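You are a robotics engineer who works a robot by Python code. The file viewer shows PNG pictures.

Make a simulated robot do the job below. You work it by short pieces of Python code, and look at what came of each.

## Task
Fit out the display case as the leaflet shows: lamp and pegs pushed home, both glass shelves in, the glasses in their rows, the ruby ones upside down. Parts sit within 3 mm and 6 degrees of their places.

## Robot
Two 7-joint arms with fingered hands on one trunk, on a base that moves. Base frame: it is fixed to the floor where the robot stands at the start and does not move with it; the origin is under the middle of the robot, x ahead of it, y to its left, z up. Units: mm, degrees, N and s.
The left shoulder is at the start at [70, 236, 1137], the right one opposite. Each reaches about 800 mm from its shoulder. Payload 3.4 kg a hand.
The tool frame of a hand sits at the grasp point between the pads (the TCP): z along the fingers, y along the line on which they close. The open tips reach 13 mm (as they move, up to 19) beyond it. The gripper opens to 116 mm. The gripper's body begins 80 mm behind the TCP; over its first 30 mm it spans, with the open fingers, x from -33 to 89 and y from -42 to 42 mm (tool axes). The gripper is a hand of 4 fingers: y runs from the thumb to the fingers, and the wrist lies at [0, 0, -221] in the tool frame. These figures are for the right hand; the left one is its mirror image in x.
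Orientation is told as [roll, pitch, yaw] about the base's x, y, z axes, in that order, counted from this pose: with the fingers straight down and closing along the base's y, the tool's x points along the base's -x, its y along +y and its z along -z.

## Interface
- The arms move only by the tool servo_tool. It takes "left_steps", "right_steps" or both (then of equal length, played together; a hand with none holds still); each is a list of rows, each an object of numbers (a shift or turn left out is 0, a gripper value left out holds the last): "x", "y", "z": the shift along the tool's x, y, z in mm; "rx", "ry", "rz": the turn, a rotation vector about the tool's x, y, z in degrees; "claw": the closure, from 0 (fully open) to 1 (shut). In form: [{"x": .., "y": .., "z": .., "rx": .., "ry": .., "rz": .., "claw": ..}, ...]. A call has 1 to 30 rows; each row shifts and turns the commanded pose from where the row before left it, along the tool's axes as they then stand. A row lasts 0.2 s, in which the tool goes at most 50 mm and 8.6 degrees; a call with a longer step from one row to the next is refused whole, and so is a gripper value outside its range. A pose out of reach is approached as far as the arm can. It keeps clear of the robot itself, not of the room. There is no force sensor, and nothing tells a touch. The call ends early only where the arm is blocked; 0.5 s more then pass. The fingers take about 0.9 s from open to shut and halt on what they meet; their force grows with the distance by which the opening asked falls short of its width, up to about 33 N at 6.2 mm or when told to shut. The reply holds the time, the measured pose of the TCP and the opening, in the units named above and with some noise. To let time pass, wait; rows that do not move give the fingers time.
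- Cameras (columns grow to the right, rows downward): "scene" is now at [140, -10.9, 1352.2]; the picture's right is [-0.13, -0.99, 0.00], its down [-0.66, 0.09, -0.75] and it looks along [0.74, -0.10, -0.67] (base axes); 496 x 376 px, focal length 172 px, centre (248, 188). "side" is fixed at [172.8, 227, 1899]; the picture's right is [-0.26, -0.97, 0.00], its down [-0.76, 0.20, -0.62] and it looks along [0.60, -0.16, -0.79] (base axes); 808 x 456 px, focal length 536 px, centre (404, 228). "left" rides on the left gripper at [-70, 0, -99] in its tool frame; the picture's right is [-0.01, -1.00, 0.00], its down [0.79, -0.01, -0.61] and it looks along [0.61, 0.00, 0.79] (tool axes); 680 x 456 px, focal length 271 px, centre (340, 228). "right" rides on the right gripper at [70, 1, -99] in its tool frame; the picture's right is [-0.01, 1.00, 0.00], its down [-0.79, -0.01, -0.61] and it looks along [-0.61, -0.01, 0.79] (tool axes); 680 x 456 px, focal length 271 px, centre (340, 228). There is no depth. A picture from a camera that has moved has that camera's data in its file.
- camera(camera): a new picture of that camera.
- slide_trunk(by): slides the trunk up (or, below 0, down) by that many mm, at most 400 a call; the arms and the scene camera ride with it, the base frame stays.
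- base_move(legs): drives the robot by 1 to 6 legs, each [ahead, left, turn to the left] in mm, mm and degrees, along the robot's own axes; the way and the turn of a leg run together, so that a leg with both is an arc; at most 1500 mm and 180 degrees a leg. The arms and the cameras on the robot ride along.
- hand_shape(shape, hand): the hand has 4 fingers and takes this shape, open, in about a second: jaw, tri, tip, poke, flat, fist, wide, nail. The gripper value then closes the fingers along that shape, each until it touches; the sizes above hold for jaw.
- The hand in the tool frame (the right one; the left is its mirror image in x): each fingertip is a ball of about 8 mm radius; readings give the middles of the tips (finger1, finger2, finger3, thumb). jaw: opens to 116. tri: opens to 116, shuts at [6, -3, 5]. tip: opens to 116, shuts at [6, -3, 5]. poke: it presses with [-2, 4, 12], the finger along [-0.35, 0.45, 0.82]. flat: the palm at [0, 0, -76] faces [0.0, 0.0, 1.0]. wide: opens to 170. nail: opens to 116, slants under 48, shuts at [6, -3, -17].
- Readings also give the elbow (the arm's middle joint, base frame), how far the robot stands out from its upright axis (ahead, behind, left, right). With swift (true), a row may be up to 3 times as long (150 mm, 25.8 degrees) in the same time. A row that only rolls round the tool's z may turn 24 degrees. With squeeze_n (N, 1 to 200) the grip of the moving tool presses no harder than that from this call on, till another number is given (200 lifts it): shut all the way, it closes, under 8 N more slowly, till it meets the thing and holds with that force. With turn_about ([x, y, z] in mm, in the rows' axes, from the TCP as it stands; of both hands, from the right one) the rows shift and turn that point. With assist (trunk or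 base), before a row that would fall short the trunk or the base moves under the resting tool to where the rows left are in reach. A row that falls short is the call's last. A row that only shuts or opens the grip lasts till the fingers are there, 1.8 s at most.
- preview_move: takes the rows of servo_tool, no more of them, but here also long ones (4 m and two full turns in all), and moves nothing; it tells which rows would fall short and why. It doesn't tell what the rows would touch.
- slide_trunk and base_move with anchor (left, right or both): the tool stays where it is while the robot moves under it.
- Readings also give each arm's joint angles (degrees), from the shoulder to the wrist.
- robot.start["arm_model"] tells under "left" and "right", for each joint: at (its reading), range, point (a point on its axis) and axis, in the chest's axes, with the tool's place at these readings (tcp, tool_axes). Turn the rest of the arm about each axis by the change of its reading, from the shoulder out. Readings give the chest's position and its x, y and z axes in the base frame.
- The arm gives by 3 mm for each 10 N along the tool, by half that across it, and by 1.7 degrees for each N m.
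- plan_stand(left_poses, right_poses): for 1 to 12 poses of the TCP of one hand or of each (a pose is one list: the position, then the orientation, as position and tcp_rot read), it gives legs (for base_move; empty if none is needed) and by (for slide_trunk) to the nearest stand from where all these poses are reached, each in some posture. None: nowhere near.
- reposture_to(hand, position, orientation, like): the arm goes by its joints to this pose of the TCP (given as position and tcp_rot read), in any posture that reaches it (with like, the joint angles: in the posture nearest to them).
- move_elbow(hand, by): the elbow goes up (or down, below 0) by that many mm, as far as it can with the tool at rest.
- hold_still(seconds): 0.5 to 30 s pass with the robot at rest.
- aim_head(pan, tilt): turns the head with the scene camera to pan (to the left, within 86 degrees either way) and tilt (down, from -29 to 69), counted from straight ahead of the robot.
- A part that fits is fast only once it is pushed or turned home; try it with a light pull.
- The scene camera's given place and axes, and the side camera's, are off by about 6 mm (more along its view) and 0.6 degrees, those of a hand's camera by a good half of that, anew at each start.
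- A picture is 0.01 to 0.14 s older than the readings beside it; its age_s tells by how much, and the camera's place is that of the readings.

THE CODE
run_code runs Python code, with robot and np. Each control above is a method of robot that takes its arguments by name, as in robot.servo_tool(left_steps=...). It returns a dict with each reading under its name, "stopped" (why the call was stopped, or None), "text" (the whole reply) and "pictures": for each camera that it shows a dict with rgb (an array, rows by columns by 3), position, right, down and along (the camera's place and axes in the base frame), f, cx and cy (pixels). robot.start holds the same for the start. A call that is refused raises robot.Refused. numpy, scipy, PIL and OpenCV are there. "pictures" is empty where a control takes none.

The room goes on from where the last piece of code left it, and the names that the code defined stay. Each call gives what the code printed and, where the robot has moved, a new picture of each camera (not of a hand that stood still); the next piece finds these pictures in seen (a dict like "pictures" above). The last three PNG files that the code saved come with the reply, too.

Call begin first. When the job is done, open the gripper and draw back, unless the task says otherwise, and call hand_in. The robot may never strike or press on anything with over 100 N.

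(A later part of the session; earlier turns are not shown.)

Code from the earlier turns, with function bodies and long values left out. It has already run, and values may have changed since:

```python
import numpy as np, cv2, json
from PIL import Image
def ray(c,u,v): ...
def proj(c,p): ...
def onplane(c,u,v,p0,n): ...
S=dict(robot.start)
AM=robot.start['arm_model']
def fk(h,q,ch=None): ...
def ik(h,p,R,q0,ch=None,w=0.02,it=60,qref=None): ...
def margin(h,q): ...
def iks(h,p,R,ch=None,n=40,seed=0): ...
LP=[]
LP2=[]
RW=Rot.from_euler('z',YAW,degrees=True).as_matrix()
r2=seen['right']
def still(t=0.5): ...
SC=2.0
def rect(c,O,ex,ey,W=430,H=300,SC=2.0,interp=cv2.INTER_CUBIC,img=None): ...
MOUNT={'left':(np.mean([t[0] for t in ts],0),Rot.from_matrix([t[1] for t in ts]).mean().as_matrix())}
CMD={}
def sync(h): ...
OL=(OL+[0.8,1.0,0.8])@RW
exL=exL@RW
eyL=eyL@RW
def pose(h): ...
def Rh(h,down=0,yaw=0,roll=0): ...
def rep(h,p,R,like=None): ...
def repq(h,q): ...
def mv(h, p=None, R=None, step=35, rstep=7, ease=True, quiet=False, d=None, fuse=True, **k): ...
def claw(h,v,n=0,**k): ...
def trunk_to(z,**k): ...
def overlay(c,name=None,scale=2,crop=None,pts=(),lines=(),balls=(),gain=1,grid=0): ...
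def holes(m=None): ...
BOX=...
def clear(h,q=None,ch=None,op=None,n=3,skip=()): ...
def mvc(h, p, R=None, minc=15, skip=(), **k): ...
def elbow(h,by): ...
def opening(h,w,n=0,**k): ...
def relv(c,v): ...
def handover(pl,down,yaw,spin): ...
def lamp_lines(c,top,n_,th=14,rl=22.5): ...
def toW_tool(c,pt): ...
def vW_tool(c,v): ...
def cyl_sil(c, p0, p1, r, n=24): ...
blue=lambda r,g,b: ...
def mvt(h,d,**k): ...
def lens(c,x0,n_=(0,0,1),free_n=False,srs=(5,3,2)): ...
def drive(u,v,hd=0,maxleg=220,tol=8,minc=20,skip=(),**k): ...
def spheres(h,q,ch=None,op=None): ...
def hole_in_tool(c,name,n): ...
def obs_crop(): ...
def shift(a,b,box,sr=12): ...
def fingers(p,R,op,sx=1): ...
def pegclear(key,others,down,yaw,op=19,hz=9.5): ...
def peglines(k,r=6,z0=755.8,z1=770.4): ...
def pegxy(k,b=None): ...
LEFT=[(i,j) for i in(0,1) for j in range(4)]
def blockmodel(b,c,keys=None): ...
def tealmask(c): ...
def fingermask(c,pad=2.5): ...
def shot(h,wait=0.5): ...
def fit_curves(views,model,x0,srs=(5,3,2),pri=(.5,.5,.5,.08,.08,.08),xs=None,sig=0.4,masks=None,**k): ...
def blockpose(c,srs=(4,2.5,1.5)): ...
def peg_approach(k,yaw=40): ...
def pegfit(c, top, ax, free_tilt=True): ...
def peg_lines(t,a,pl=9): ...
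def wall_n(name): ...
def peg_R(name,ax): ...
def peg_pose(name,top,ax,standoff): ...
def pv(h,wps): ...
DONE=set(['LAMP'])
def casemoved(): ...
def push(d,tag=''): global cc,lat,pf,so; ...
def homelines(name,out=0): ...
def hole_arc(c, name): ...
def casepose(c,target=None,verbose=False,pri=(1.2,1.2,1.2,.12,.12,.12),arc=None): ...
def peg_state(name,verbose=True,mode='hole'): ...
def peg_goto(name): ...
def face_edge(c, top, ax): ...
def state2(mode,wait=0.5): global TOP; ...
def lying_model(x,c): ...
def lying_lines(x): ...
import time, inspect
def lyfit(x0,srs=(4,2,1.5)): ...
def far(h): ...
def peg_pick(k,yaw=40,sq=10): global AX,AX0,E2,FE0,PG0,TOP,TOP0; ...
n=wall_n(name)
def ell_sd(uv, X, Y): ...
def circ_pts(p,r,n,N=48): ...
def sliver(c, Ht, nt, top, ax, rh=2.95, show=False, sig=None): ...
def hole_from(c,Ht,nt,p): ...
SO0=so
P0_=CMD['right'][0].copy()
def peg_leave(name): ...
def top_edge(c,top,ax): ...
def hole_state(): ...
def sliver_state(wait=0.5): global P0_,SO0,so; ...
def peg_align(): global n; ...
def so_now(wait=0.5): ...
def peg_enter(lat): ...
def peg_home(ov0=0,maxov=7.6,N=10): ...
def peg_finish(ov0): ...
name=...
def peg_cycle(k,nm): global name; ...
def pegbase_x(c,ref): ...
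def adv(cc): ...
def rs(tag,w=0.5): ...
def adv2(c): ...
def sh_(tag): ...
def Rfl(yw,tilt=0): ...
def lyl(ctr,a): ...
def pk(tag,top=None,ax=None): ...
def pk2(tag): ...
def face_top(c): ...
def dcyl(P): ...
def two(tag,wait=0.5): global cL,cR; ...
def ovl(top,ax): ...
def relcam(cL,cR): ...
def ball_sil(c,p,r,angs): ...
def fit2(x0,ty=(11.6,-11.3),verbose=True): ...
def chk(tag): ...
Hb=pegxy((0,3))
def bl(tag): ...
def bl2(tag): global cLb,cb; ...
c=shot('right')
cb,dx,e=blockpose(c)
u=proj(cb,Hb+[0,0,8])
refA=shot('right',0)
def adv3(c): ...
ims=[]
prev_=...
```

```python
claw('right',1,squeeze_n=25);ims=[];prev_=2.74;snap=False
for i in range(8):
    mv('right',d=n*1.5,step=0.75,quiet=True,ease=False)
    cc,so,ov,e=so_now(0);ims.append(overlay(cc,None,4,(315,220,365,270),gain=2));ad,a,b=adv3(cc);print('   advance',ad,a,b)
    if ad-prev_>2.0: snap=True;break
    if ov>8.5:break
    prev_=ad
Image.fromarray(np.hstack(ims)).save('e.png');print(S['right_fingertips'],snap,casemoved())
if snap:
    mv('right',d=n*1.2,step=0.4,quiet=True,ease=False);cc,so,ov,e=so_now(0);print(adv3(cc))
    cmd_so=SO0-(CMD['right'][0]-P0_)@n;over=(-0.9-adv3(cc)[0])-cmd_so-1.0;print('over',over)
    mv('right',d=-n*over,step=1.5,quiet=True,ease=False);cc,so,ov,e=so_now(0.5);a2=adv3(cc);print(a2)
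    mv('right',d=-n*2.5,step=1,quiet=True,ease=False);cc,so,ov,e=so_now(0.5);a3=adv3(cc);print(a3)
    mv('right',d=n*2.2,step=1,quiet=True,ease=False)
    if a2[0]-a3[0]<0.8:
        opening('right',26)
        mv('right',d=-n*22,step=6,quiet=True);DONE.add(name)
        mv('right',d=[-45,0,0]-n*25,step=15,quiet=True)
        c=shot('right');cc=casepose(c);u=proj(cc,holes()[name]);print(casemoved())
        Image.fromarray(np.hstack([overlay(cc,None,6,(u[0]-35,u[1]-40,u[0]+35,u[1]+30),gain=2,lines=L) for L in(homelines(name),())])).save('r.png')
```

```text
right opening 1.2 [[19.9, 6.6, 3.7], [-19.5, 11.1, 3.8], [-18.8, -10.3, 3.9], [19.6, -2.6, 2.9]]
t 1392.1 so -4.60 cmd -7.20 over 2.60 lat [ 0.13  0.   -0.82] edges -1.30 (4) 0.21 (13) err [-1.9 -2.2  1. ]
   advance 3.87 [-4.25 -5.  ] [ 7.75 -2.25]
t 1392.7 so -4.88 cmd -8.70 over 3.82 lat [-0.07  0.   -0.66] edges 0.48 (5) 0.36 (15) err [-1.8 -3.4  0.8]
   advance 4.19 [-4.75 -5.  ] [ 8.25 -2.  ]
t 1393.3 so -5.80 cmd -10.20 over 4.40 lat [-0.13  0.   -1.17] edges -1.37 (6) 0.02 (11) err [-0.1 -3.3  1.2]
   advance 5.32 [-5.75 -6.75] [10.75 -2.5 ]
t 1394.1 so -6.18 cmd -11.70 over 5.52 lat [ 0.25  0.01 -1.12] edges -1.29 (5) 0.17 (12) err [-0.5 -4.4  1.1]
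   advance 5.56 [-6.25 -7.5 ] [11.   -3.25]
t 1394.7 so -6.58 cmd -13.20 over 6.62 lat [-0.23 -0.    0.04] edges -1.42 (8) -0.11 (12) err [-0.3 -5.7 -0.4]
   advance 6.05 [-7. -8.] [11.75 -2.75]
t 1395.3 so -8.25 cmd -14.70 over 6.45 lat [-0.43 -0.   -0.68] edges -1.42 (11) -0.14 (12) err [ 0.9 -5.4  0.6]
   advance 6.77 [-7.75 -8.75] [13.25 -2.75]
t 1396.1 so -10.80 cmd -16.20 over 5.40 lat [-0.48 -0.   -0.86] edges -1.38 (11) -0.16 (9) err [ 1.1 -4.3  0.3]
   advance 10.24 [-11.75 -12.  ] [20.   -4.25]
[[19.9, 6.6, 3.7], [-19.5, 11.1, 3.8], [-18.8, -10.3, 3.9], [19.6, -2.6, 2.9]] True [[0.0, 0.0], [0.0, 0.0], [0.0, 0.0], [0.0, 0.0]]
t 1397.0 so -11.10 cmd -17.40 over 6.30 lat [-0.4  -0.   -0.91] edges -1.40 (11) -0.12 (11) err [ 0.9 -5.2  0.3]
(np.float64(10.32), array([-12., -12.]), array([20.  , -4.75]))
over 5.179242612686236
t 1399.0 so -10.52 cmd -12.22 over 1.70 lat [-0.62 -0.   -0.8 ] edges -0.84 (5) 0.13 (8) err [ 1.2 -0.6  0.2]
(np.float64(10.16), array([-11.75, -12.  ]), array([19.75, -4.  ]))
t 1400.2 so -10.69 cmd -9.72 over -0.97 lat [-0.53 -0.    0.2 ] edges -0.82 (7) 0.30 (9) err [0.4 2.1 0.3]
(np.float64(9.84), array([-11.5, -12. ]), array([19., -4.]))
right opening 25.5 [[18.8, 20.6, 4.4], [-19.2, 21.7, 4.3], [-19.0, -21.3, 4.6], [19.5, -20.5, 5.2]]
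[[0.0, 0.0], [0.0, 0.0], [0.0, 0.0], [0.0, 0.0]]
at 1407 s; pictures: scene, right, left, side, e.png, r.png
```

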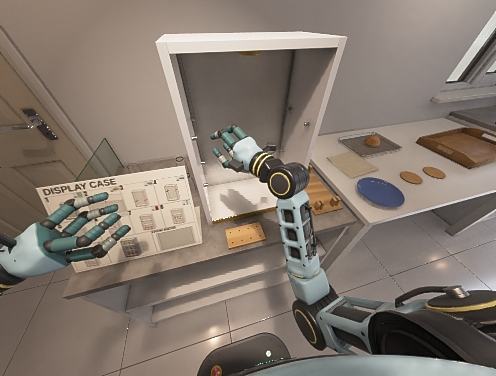

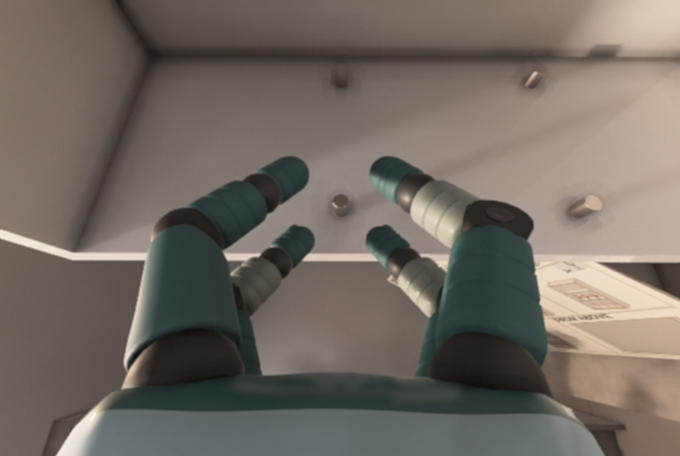

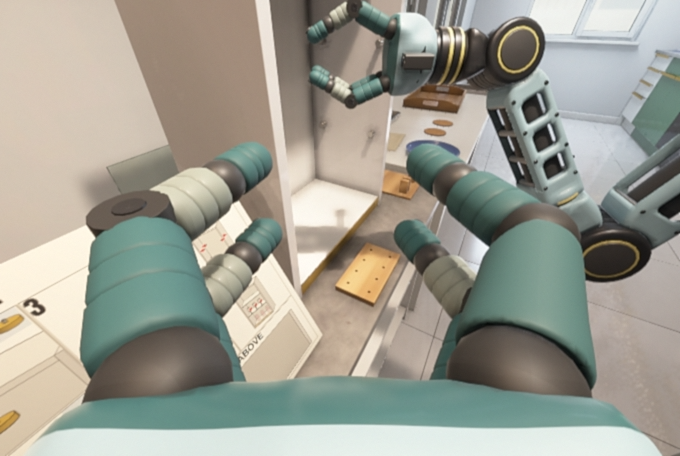

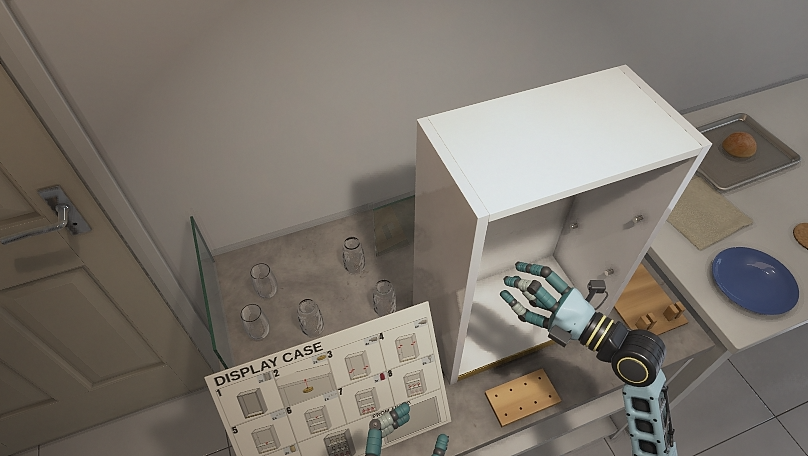

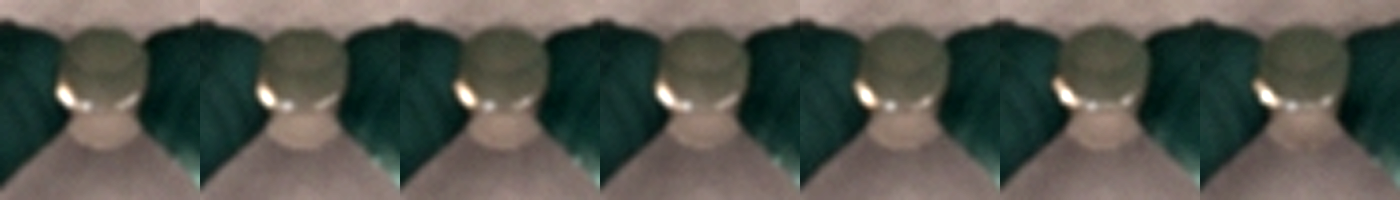

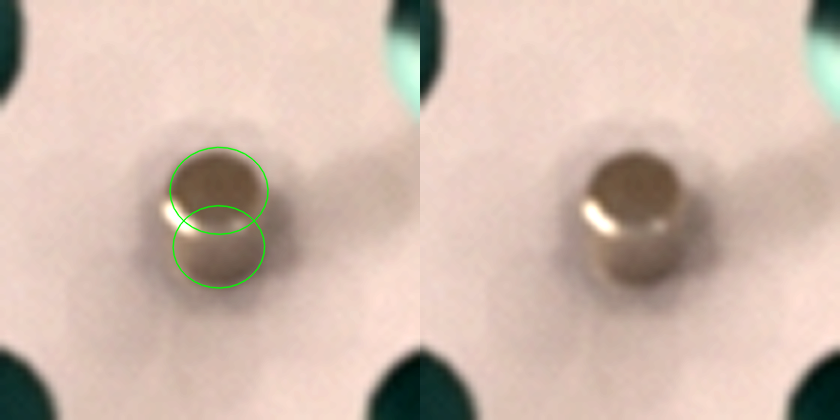

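```python
peg_leave('LF2');still(0.5);sync('right');opening('right',116)
H=holes()['LF2'];BOX['pegLF2']=(H[0]-6,H[0]+6,H[1]-15.5,H[1],H[2]-6,H[2]+6)
rows=[]
for side,v in(('R',-370),('L',-150)):
    ims=[]
    for lev,z in(('1',900),('2',1080)):
        mvc('right',[560,v,z],Rh('right',-15,0),quiet=True,minc=10);c=shot('right');cc=casepose(c)
        for fb in 'FB':
            nm=side+fb+lev;u=proj(cc,holes()[nm]-wall_n(nm)*7);r_=30 if fb=='F' else 15
            ims.append(overlay(cc,None,int(180/r_),(int(u[0])-r_,int(u[1])-r_,int(u[0])+r_,int(u[1])+r_),gain=2,lines=homelines(nm)))
    rows.append(np.hstack(ims))
Image.fromarray(np.vstack(rows)).save('r.png')
```

```text
right opening 116.2 [[19.2, 65.8, 5.4], [-18.8, 65.6, 4.7], [-19.1, -66.3, 5.4], [19.3, -66.2, 5.0]]
!! right hand out of reach, approached as far as the arm can : row 6 (row 6: the arm would meet the robot's body; short by 29.0 mm and 0.0 degrees)
right now at W [ 559.08 -273.95  998.1 ] q [-18.9, -10.0, -6.9, 124.2, -17.5, -1.0, 95.1]
Traceback (most recent call last):
  File "code178", line 7, in <module>
    mvc('right',[560,v,z],Rh('right',-15,0),quiet=True,minc=10);c=shot('right');cc=casepose(c)
    ~~~^^^^^^^^^^^^^^^^^^^^^^^^^^^^^^^^^^^^^^^^^^^^^^^^^^^^^^^^
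  File "code39", line 11, in mvc
    r=mv(h,p,R,**k)
  File "code23", line 37, in mv
    r=play(h,rows_between(p0,Ra,p,R,step,rstep,ease=ease),**k);CMD[h]=(p,R)
  File "code22", line 17, in play
    sync(h);print(h,'now at W',pw(h),'q',S[h+'_joint angles']);raise Short(LASTBAD)
                                                               ^^^^^^^^^^^^^^^^^^^^
Short: right hand out of reach, approached as far as the arm can
at 1421 s; pictures: scene, right, left, side
```

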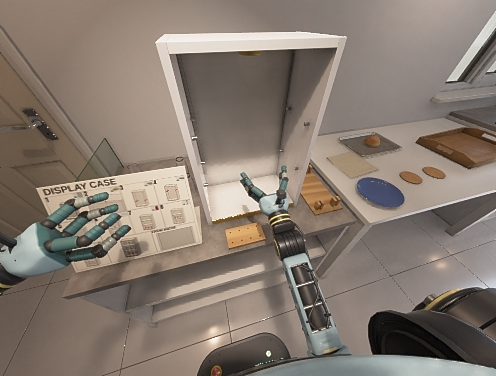

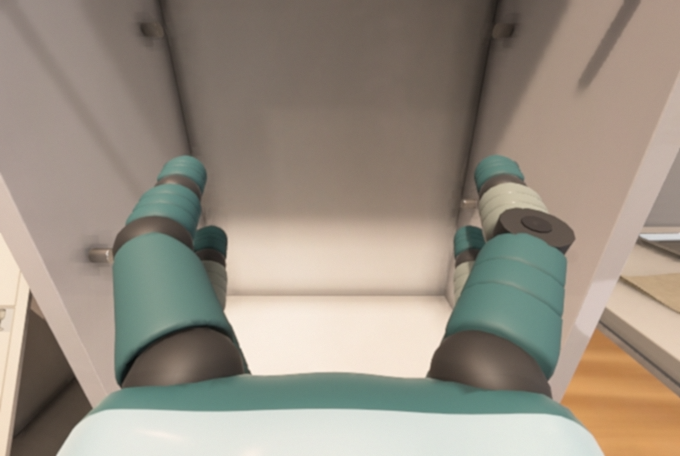

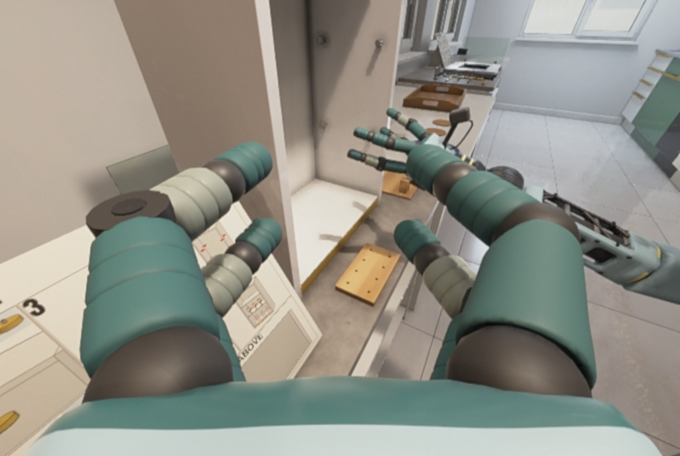

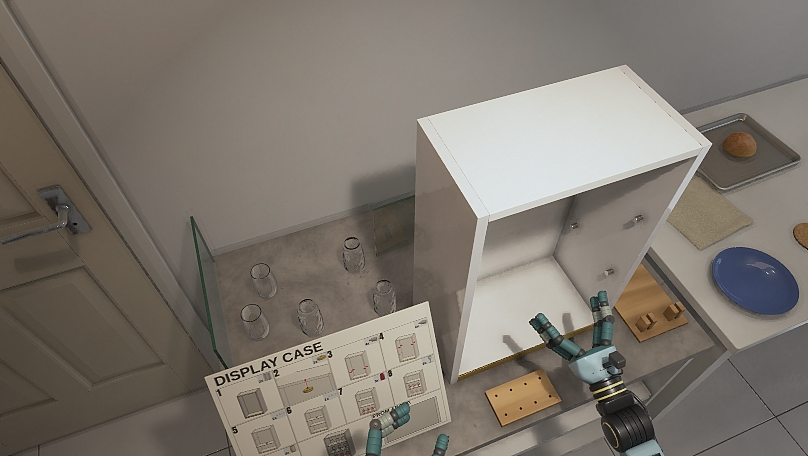

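```python
mvc('right',[520,-430,1000],Rh('right',0,10),quiet=True);opening('left',116)
ims=[]
for lev,z in(('2',1080),('1',905)):
    mvc('left',[540,-160,z],Rh('left',-15,-25),quiet=True,minc=10);c=shot('left');cc=casepose(c)
    for fb in 'FB':
        nm='L'+fb+lev;u=proj(cc,holes()[nm]-wall_n(nm)*7);r_=30 if fb=='F' else 15
        ims.append(overlay(cc,None,int(180/r_),(int(u[0])-r_,int(u[1])-r_,int(u[0])+r_,int(u[1])+r_),gain=2,lines=homelines(nm)))
Image.fromarray(np.vstack([rows[0],np.hstack(ims)])).save('r.png')
```

```text
left opening 115.5 [[-19.4, 65.3, 5.3], [19.3, 64.7, 5.0], [18.8, -65.1, 5.0], [-19.1, -66.1, 5.0]]
Traceback (most recent call last):
  File "code179", line 4, in <module>
    mvc('left',[540,-160,z],Rh('left',-15,-25),quiet=True,minc=10);c=shot('left');cc=casepose(c)
    ~~~^^^^^^^^^^^^^^^^^^^^^^^^^^^^^^^^^^^^^^^^^^^^^^^^^^^^^^^^^^^
  File "code39", line 8, in mvc
    if e>3: raise Short('my model: out of reach at %.1f q %s'%(s,q.round()))
            ^^^^^^^^^^^^^^^^^^^^^^^^^^^^^^^^^^^^^^^^^^^^^^^^^^^^^^^^^^^^^^^^
Short: my model: out of reach at 0.3 q [-13.  71.  -4. 143. 129.  -0.  25.]
at 1424 s; pictures: scene, right, left, side
```

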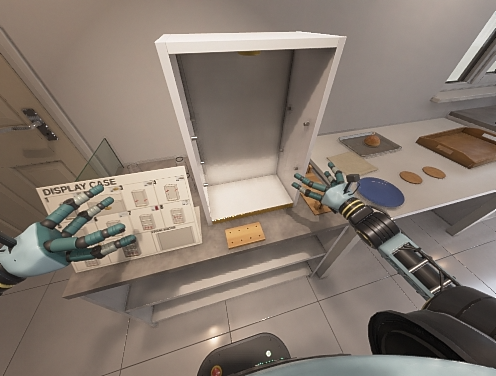

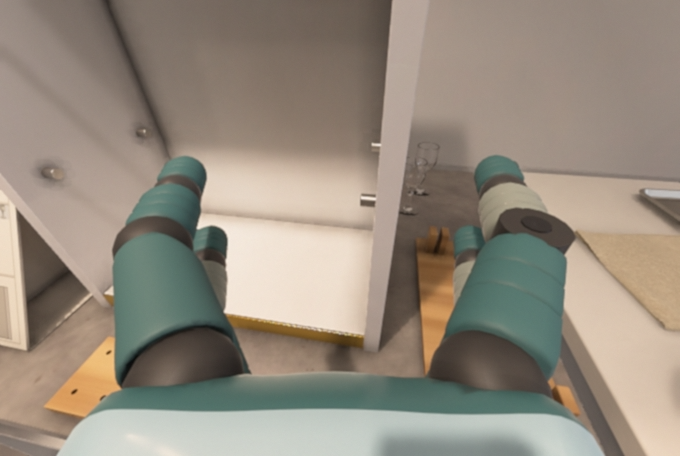

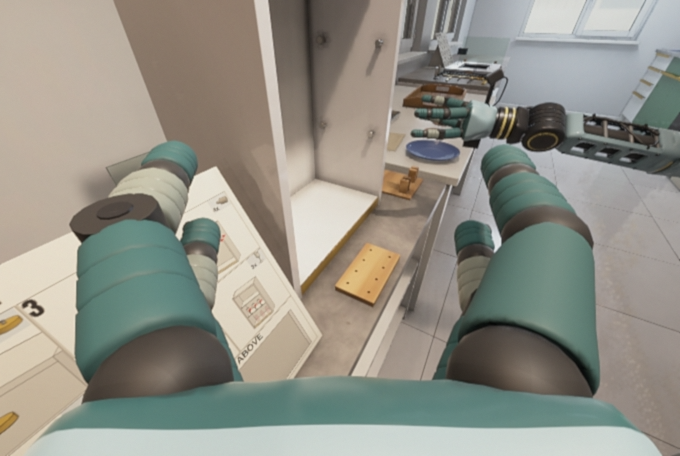

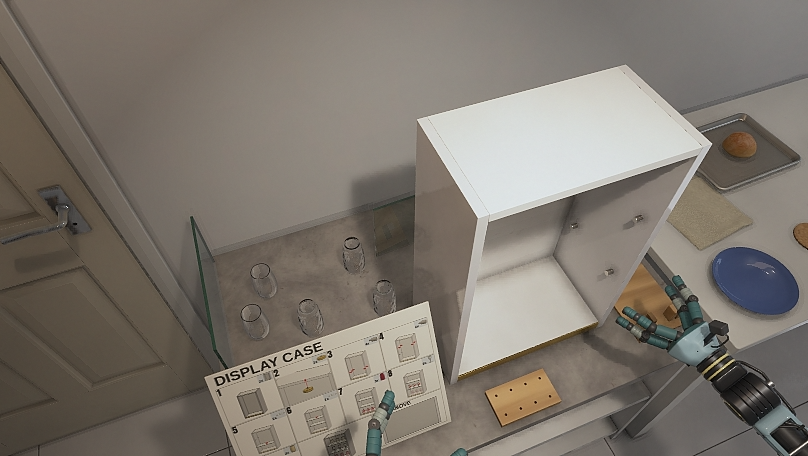

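```python
drive(-70,-110,0)
def pegviews(h,side,v,yaw):
    ims=[]
    for lev,z in(('2',1150),('1',970)):
        R=Rh(h,-5,yaw);t,_=MOUNT[h];p=np.array([430,v,z+70])-R@t
        mvc(h,p,R,quiet=True,minc=10);c=shot(h);cc=casepose(c)
        for fb in 'FB':
            nm=side+fb+lev;u=proj(cc,holes()[nm]-wall_n(nm)*7);r_=20 if fb=='F' else 12
            ims.append(overlay(cc,None,int(240/r_),(int(u[0])-r_,int(u[1])-r_,int(u[0])+r_,int(u[1])+r_),gain=2,lines=homelines(nm)))
    return np.hstack(ims)
r1=pegviews('right','R',-420,10)
mvc('left',[450,-50,1100],Rh('left',0,-45),quiet=True)
r2=pegviews('left','L',-100,-25)
Image.fromarray(np.vstack([r1,r2])).save('r.png')
```

```text
base [ -72.5 -107.7    0.4] legs 1 t 1425.7 clear (72, 'tip', 'caseR', 'right')
Traceback (most recent call last):
  File "code180", line 13, in <module>
    r2=pegviews('left','L',-100,-25)
  File "code180", line 6, in pegviews
    mvc(h,p,R,quiet=True,minc=10);c=shot(h);cc=casepose(c)
    ~~~^^^^^^^^^^^^^^^^^^^^^^^^^^
  File "code39", line 8, in mvc
    if e>3: raise Short('my model: out of reach at %.1f q %s'%(s,q.round()))
            ^^^^^^^^^^^^^^^^^^^^^^^^^^^^^^^^^^^^^^^^^^^^^^^^^^^^^^^^^^^^^^^^
Short: my model: out of reach at 0.7 q [ 129.   26. -135.  119.  163.   54.   52.]
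at 1433 s; pictures: scene, right, left, side
```

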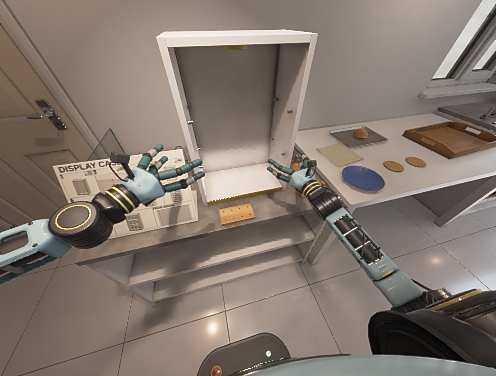

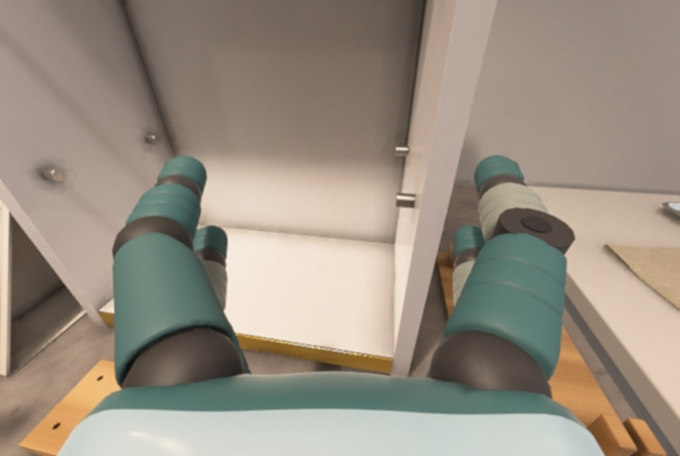

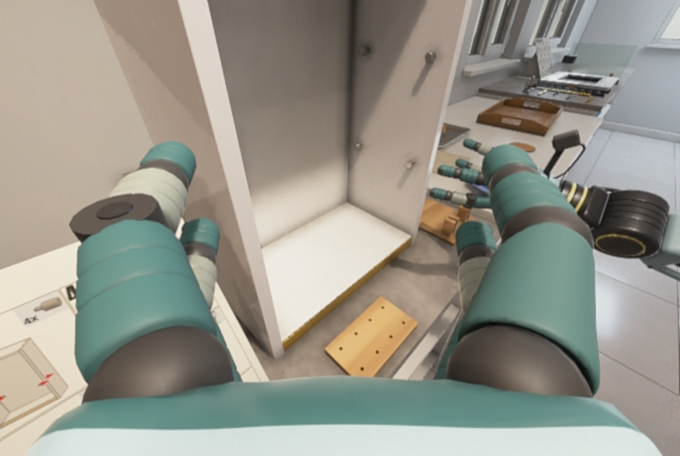

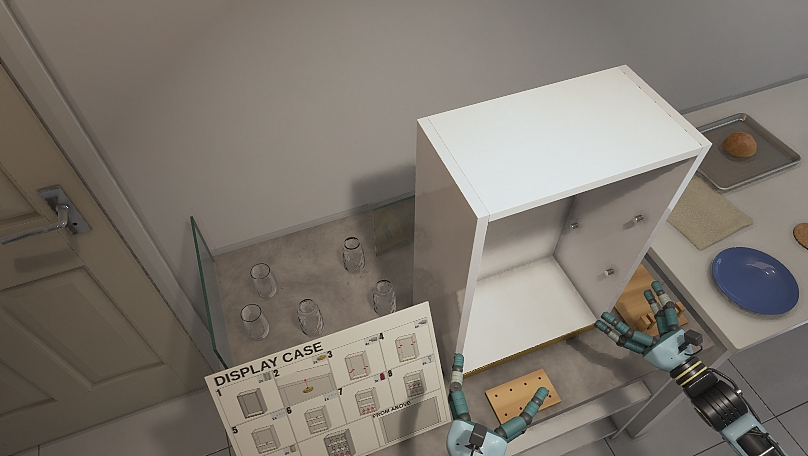

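```python
print(S['left_joint angles'],np.array(S['left_elbow'])@RW)
elbow('left',-150);elbow('left',-100)
r2=pegviews('left','L',-100,-25)
Image.fromarray(np.vstack([r1,r2])).save('r.png')
```

```text
[82.8, 64.7, -92.7, 128.5, 156.5, 19.6, 16.0] [ 133.35  365.65 1131.2 ]
!! left hand out of reach, approached as far as the arm can : row 1
elbow [ 132.  367. 1122.] [78.4, 64.7, -87.9, 128.5, 160.3, 19.0, 11.0] [ 2.  -0.5 -1.7] [-0.06  0.08 -0.  ] [(103, 'tip', 'caseL'), (136, 'tip', 'pegLF2'), (158, 'tip', 'leaf8')]
!! left hand out of reach, approached as far as the arm can : row 1
elbow [ 132.  367. 1122.] [78.3, 64.7, -87.8, 128.4, 160.3, 19.0, 11.0] [ 2.1 -0.6 -1.7] [-0. -0. -0.] [(103, 'tip', 'caseL'), (136, 'tip', 'pegLF2'), (157, 'tip', 'leaf8')]
Traceback (most recent call last):
  File "code181", line 3, in <module>
    r2=pegviews('left','L',-100,-25)
  File "code180", line 6, in pegviews
    mvc(h,p,R,quiet=True,minc=10);c=shot(h);cc=casepose(c)
    ~~~^^^^^^^^^^^^^^^^^^^^^^^^^^
  File "code39", line 8, in mvc
    if e>3: raise Short('my model: out of reach at %.1f q %s'%(s,q.round()))
            ^^^^^^^^^^^^^^^^^^^^^^^^^^^^^^^^^^^^^^^^^^^^^^^^^^^^^^^^^^^^^^^^
Short: my model: out of reach at 0.7 q [ 129.   26. -135.  119.  163.   54.   52.]
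at 1435 s; pictures: scene, left, side
```

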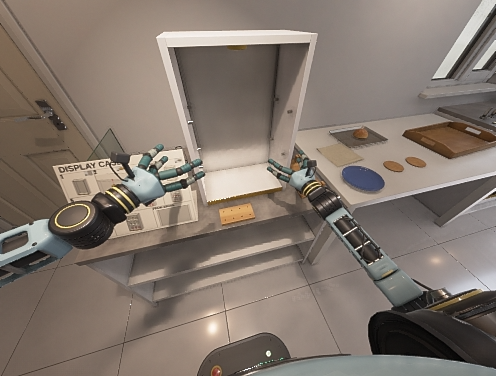

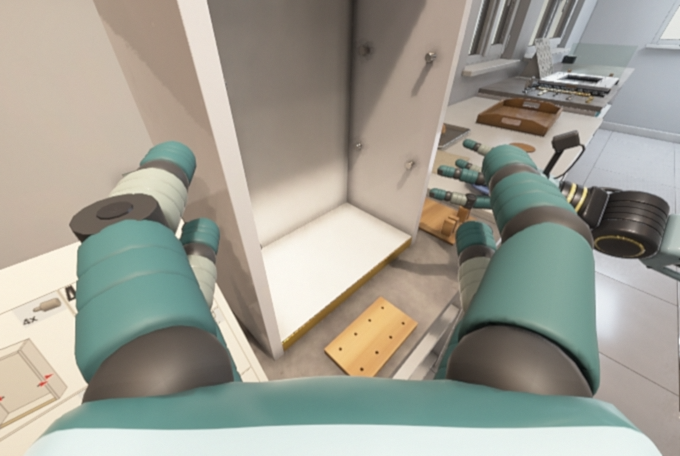

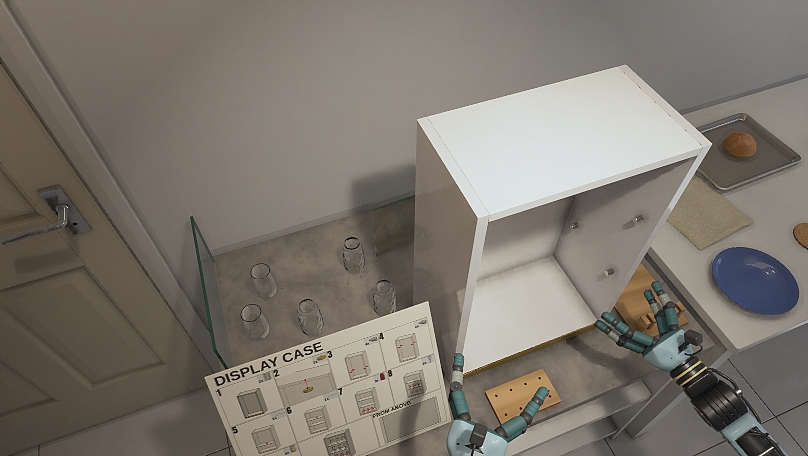

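```python
print(AM['left']['range'],AM['right']['range'])
def jpath(h,q0,q1,ch=None,skip=()):
    w=(999,);dev=0;p0=fk(h,q0,ch)[0];p1=fk(h,q1,ch)[0]
    for s in np.linspace(0,1,25):
        q=np.array(q0)+(np.array(q1)-q0)*s;w=min(w,clear(h,q,ch,n=1,skip=skip)[0]);dev=max(dev,np.linalg.norm(fk(h,q,ch)[0]-(p0+(p1-p0)*s)))
    return w,round(dev)
p=np.array([420,0,1100.]);R=Rh('left',0,-35)
for q in iks('left',p,R,n=60):
    if q[0]<60:print(q.round(),margin('left',q).min().round(),jpath('left',np.array(S['left_joint angles']),q))
```

```text
[[-66.0, 170.0], [-23.0, 147.0], [-147.0, 147.0], [2.0, 144.0], [-164.0, 164.0], [-115.0, 115.0], [-172.0, 172.0]] [[-66.0, 170.0], [-23.0, 147.0], [-147.0, 147.0], [2.0, 144.0], [-164.0, 164.0], [-115.0, 115.0], [-172.0, 172.0]]
[-42. 118.  28. 141. 144.  41.  44.] 3.0 ((103, 'tip', 'caseL'), 181)
[-34. 128.  19. 141. 141.  47.  55.] 3.0 ((103, 'tip', 'caseL'), 210)
[   2.  -19.    3.  141. -142.   71. -128.] 3.0 ((101, 'tip', 'caseL'), 406)
[   7.   41.  -13.  141. -149.   36.  -71.] 3.0 ((103, 'tip', 'caseL'), 248)
[   5.   35.  -11.  141. -146.   39.  -79.] 3.0 ((102, 'tip', 'caseL'), 264)
[  1.  -0.  -1. 141.  41. -60.  66.] 3.0 ((103, 'tip', 'caseL'), 274)
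[  2.  11.  -4. 141.  40. -53.  76.] 3.0 ((103, 'tip', 'caseL'), 244)
[ 33.  70. -43. 141.  -2. -28. 163.] 3.0 ((103, 'tip', 'caseL'), 96)
[ 33.  70. -43. 141.  -2. -28. 163.] 3.0 ((103, 'tip', 'caseL'), 96)
[  2. -22.   4. 141.  38. -72.  50.] 1.0 ((103, 'tip', 'caseL'), 328)
[  2. -22.   4. 141.  38. -73.  50.] 1.0 ((103, 'tip', 'caseL'), 329)
[   2.  -22.    4.  141. -142.   73. -130.] 1.0 ((101, 'tip', 'caseL'), 413)
[ 42.  73. -53. 141.  -7. -28. 171.] 1.0 ((103, 'tip', 'caseL'), 93)
[  2. -22.   4. 141.  38. -73.  50.] 1.0 ((103, 'tip', 'caseL'), 329)
[  2. -22.   4. 141.  38. -73.  50.] 1.0 ((103, 'tip', 'caseL'), 329)
[   2.  -22.    4.  141. -142.   73. -131.] 1.0 ((101, 'tip', 'caseL'), 413)
[   2.  -22.    4.  141. -142.   73. -131.] 1.0 ((101, 'tip', 'caseL'), 413)
[  14.   57.  -22.  141. -163.   30.  -47.] 1.0 ((103, 'tip', 'caseL'), 206)
[  14.   57.  -22.  141. -163.   30.  -47.] 1.0 ((103, 'tip', 'caseL'), 206)
[ 42.  73. -53. 141.  -7. -28. 171.] 1.0 ((103, 'tip', 'caseL'), 93)
[  14.   57.  -22.  141. -163.   30.  -47.] 1.0 ((103, 'tip', 'caseL'), 206)
[  2. -22.   4. 141.  38. -73.  49.] 1.0 ((103, 'tip', 'caseL'), 329)
[  14.   57.  -22.  141. -163.   30.  -47.] 1.0 ((103, 'tip', 'caseL'), 206)
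[ 42.  73. -53. 141.  -7. -28. 171.] 1.0 ((103, 'tip', 'caseL'), 93)
[   2.  -22.    4.  141. -142.   73. -131.] 1.0 ((101, 'tip', 'caseL'), 413)
[  14.   57.  -22.  141. -163.   30.  -47.] 1.0 ((103, 'tip', 'caseL'), 206)
[  14.   57.  -22.  141. -163.   30.  -47.] 1.0 ((103, 'tip', 'caseL'), 206)
[ 42.  73. -53. 141.  -7. -28. 171.] 1.0 ((103, 'tip', 'caseL'), 93)
[ 42.  73. -53. 141.  -7. -28. 171.] 1.0 ((103, 'tip', 'caseL'), 93)
at 1435 s; pictures: none, as the robot has not moved
```

```python
p=np.array([460,-30,1080.]);R=Rh('left',0,-35)
q,e=ik('left',p,R,[20,45,-25,130,15,-35,125]);print(q.round(),e,jpath('left',np.array(S['left_joint angles']),q))
rep('left',p,R,q)
r2=pegviews('left','L',-100,-25)
Image.fromarray(np.vstack([r1,r2])).save('r.png')
```

```text
[ 21.  43. -30. 131.  17. -31. 123.] 0.038329276121406824 ((102, 'tip', 'caseL'), 134)
code183:3: UserWarning: Gimbal lock detected. Setting third angle to zero since it is not possible to uniquely determine all angles.
  rep('left',p,R,q)
left at [ 459.77  -30.75 1079.9 ] err [-0.2 -0.7 -0.1] [ 0.01 -0.1  -0.2 ] q [112.0, 58.1, -128.0, 131.2, 147.6, 40.2, 35.2]
Traceback (most recent call last):
  File "code183", line 4, in <module>
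    r2=pegviews('left','L',-100,-25)
  File "code180", line 6, in pegviews
    mvc(h,p,R,quiet=True,minc=10);c=shot(h);cc=casepose(c)
    ~~~^^^^^^^^^^^^^^^^^^^^^^^^^^
  File "code39", line 8, in mvc
    if e>3: raise Short('my model: out of reach at %.1f q %s'%(s,q.round()))
            ^^^^^^^^^^^^^^^^^^^^^^^^^^^^^^^^^^^^^^^^^^^^^^^^^^^^^^^^^^^^^^^^
Short: my model: out of reach at 0.6 q [ 122.   33. -131.  121.  163.   55.   43.]
at 1436 s; pictures: scene, left, side
```

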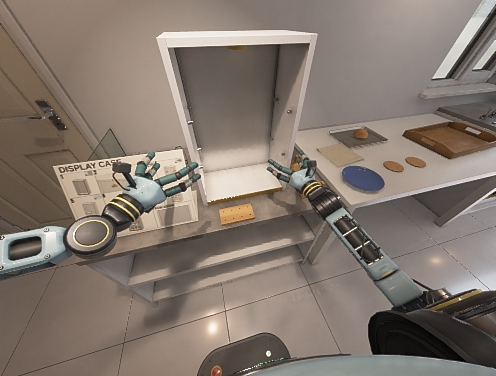

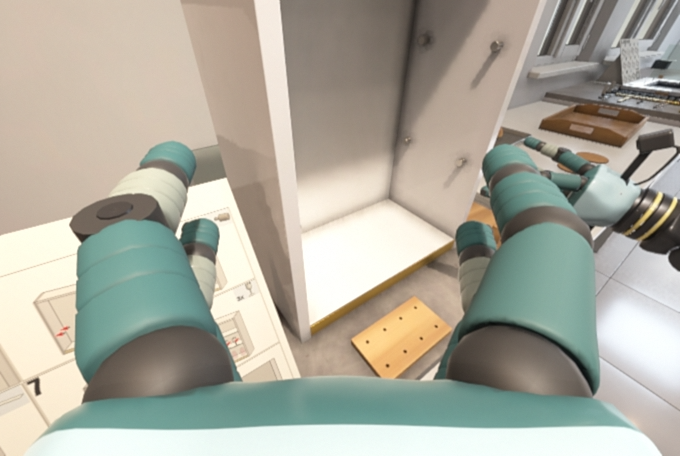

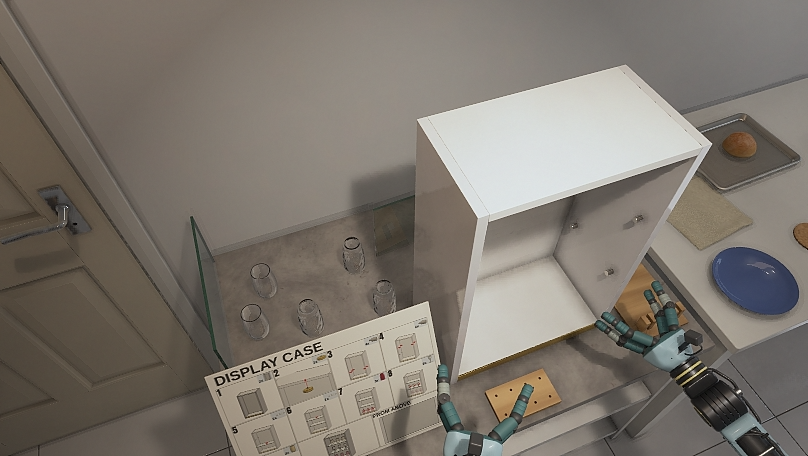

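```python
q1=np.array([75,62,-88,125,140,3,28.]);q2=np.array([62,58,-75,125,10,-12,150.]);q3=np.array([25,40,-33,125,17,-30,122.])
for a_q,b_q in((np.array(S['left_joint angles']),q1),(q1,q2),(q2,q3)):print(jpath('left',a_q,b_q),fk('left',b_q)[0])
repq('left',q1);repq('left',q2)
if S['left_joint angles'][4]<60: repq('left',q3)
```

```text
((105, 'tip', 'caseL'), 18) [ 412.08  -90.67 1063.43]
((104, 'tip', 'caseL'), 29) [ 430.15  -93.63 1055.82]
((82, 'tip', 'caseL'), 33) [ 483.38  -38.33 1076.52]
left at [ 412.28  -92.47 1062.2 ] err [ 0.2 -1.8 -1.2] [0.02 0.02 0.38] q [78.4, 62.3, -91.1, 126.1, 141.1, 4.5, 28.0]
left at [ 431.28  -95.34 1053.6 ] err [-0.2 -0.9  0.6] [ 0.12 -0.12 -0.13] q [59.7, 57.5, -73.2, 125.1, 11.3, -12.3, 147.3]
left at [ 484.29  -39.07 1077.2 ] err [-0.6 -1.6  0.3] [ 0.08 -0.02 -0.2 ] q [42.9, 53.3, -53.6, 125.3, -2.4, -27.8, 155.8]
at 1442 s; pictures: scene, left, side
```

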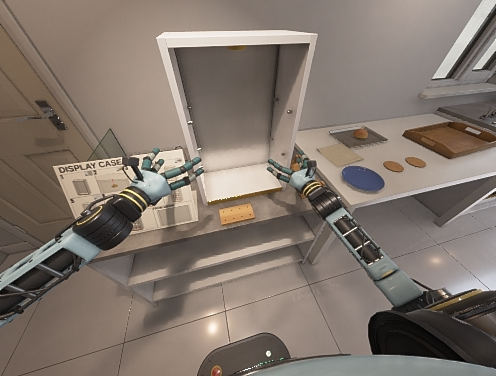

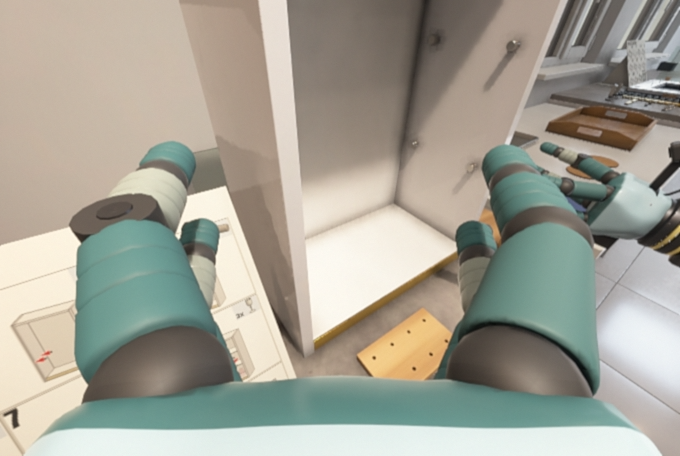

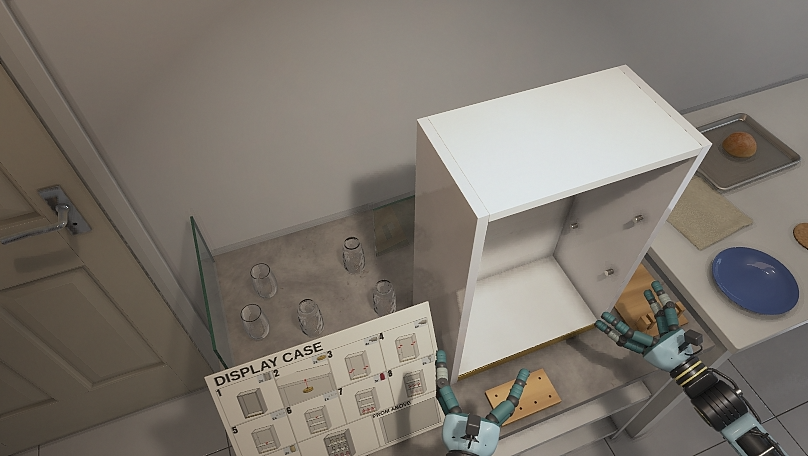

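```python
elbow('left',-100)
r2=pegviews('left','L',-100,-25)
Image.fromarray(np.vstack([r1,r2])).save('r.png')
```

```text
elbow [ 97. 258. 929.] [19.0, 31.1, -25.1, 125.3, 25.4, -33.6, 105.2] [0.1 0.2 0.2] [-0.03 -0.11  0.  ] [(94, 'tip', 'caseL'), (125, 'tip', 'leaf8'), (127, 'tip', 'leaf9')]
at 1449 s; pictures: scene, left, side, r.png
```

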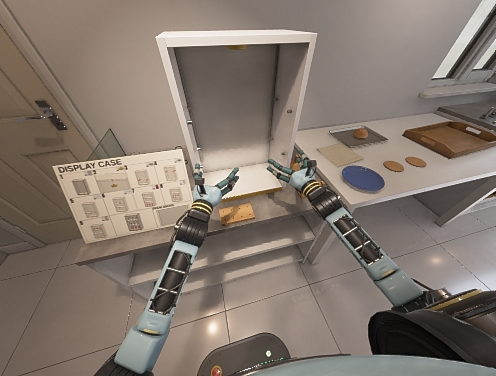

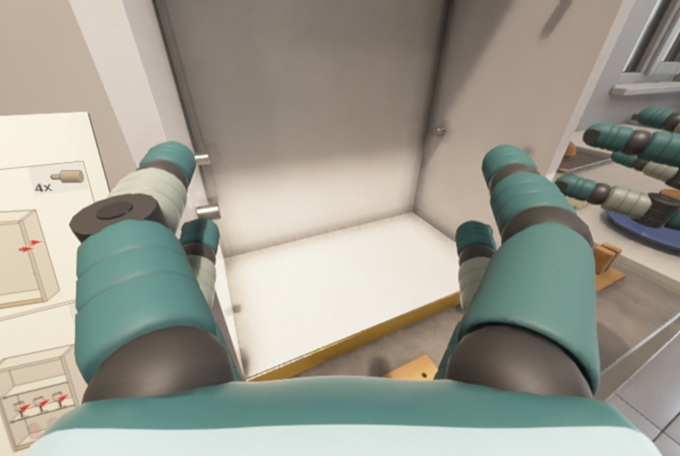

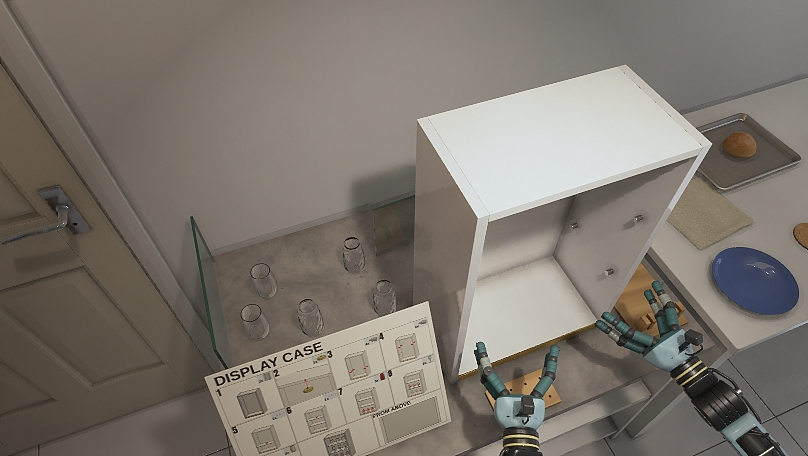

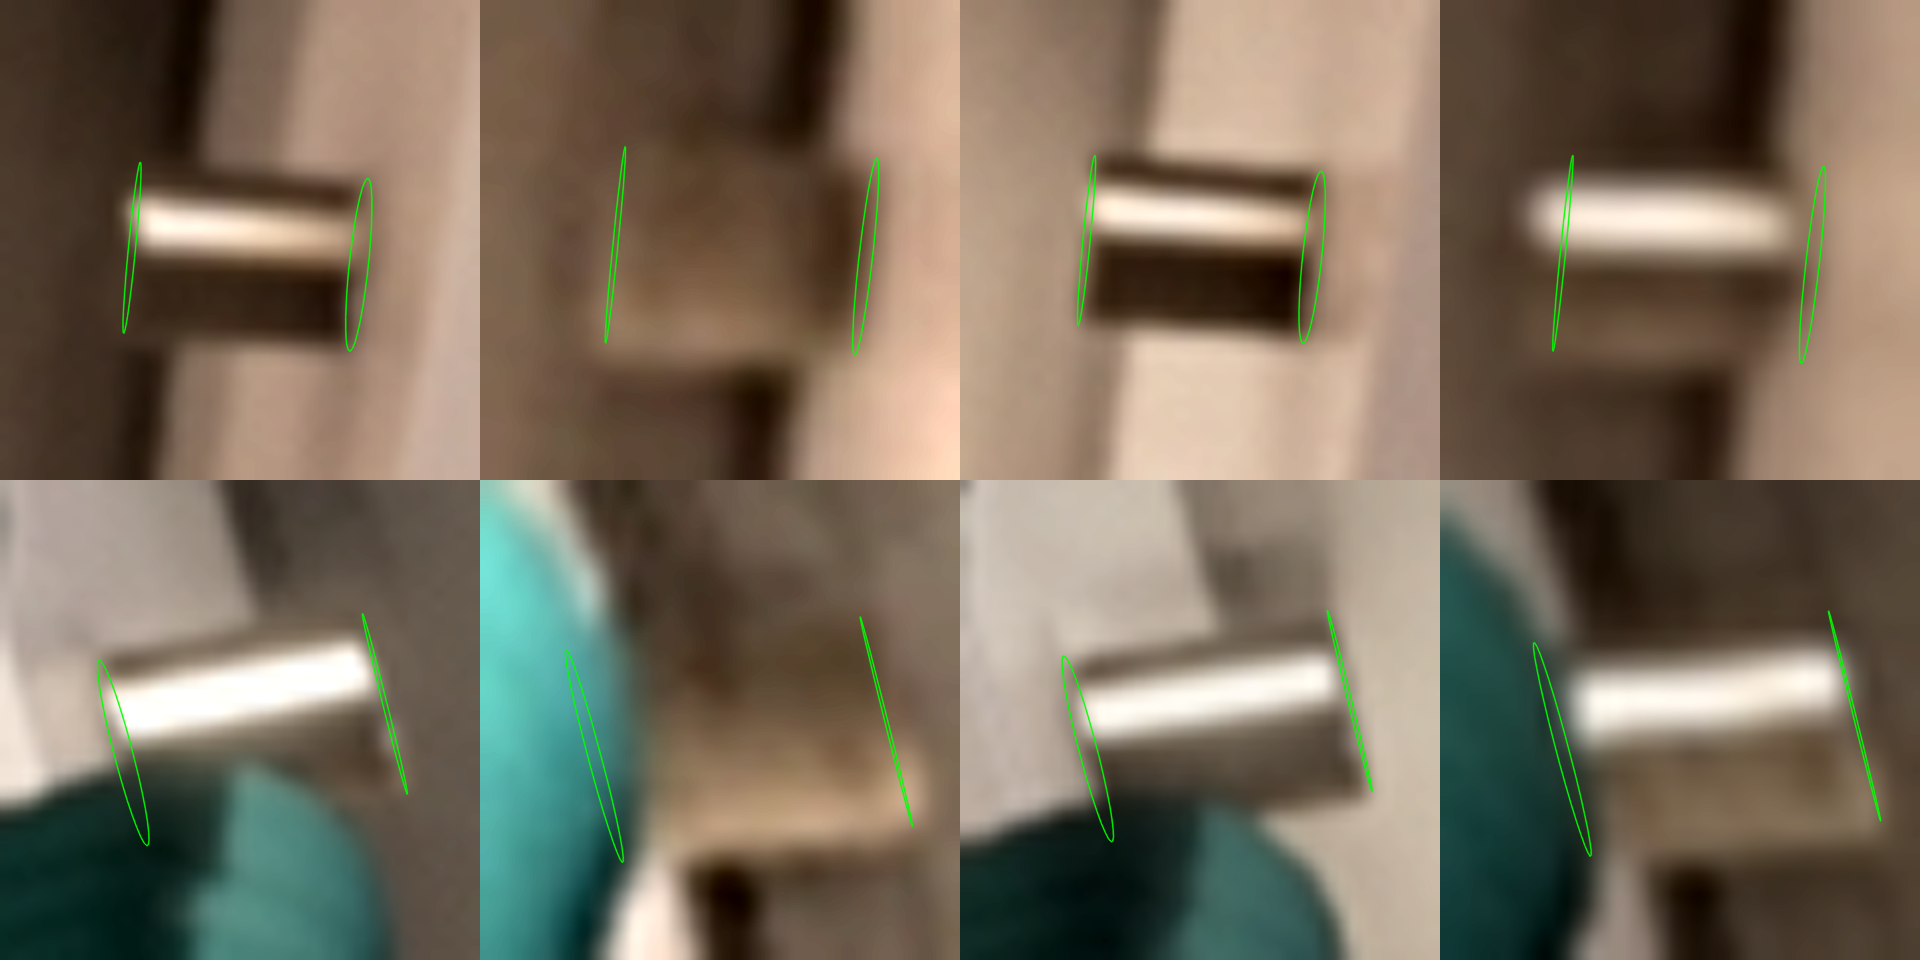

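```python
print(len(LP),len(LP2),[k for k in LP2[0].keys()])
Image.fromarray(np.hstack([overlay(LP2[0],None,8,(255,115,360,250),gain=2),overlay(LP2[0],None,2)[:1080] if False else np.zeros((1080,1,3),np.uint8)])).save('r.png')
Image.fromarray(np.hstack([k['rgb'] for k in LP2[:3]])).save('l.png')
```

```text
3 3 ['position', 'right', 'down', 'along', 'f', 'cx', 'cy', 'age_s', 'rgb']
at 1449 s; pictures: r.png
```

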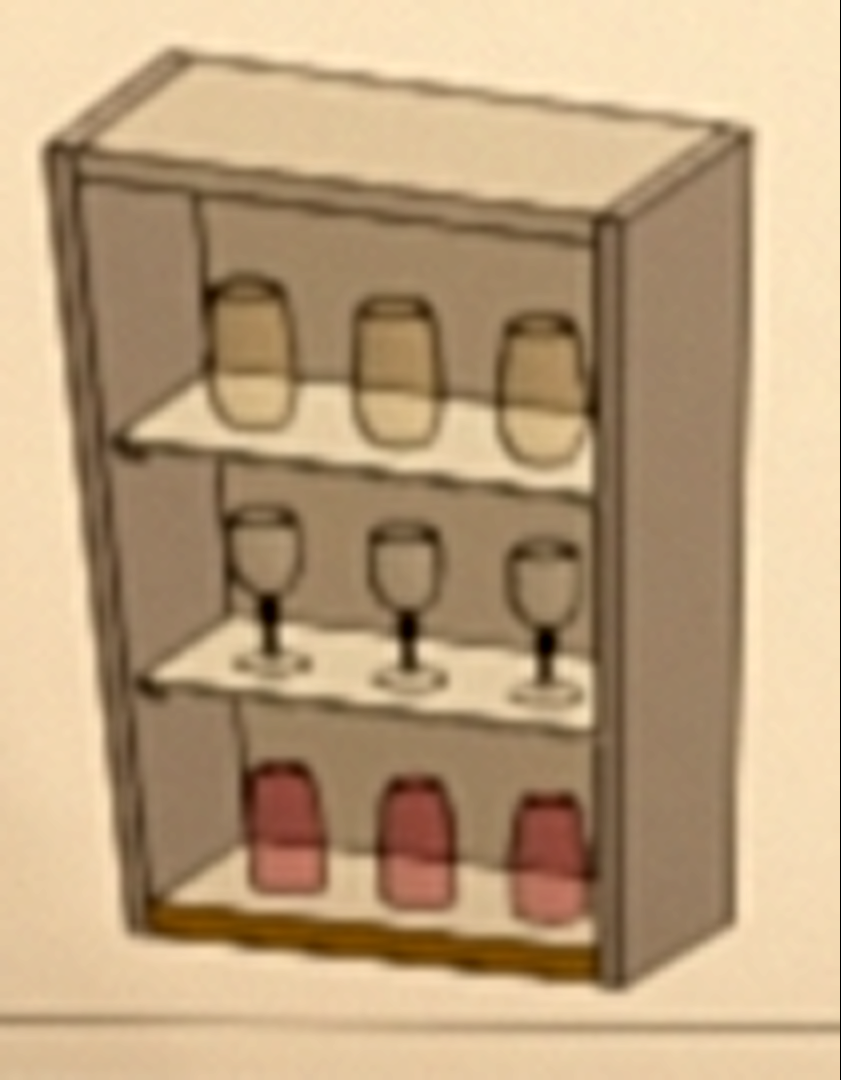

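```python
print(OL,exL,eyL,SC,RW.round(3),LP2[0]['position'])
nL=np.cross(exL,eyL);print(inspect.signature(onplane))
c0=LP2[0];o,d_=ray(c0,305,180);Pp=o+d_*((OL-o)@nL)/(d_@nL);print('base',Pp,'W',Pp@RW,'dist',np.linalg.norm(Pp-o),'leaf xy',(Pp-OL)@exL,(Pp-OL)@eyL)
im=rect(LP2[0],OL,exL,eyL)[0];cL=shot('left',0)
Image.fromarray(im).save('r.png')
print(nL@RW,exL@RW,eyL@RW)
```

```text
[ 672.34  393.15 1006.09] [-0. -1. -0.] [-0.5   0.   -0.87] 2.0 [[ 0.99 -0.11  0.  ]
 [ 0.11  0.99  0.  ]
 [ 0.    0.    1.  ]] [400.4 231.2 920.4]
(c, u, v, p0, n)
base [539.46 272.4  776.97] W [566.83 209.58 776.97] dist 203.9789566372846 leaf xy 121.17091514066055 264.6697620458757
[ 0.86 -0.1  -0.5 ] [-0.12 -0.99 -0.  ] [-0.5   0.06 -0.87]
at 1449 s; pictures: r.png
```

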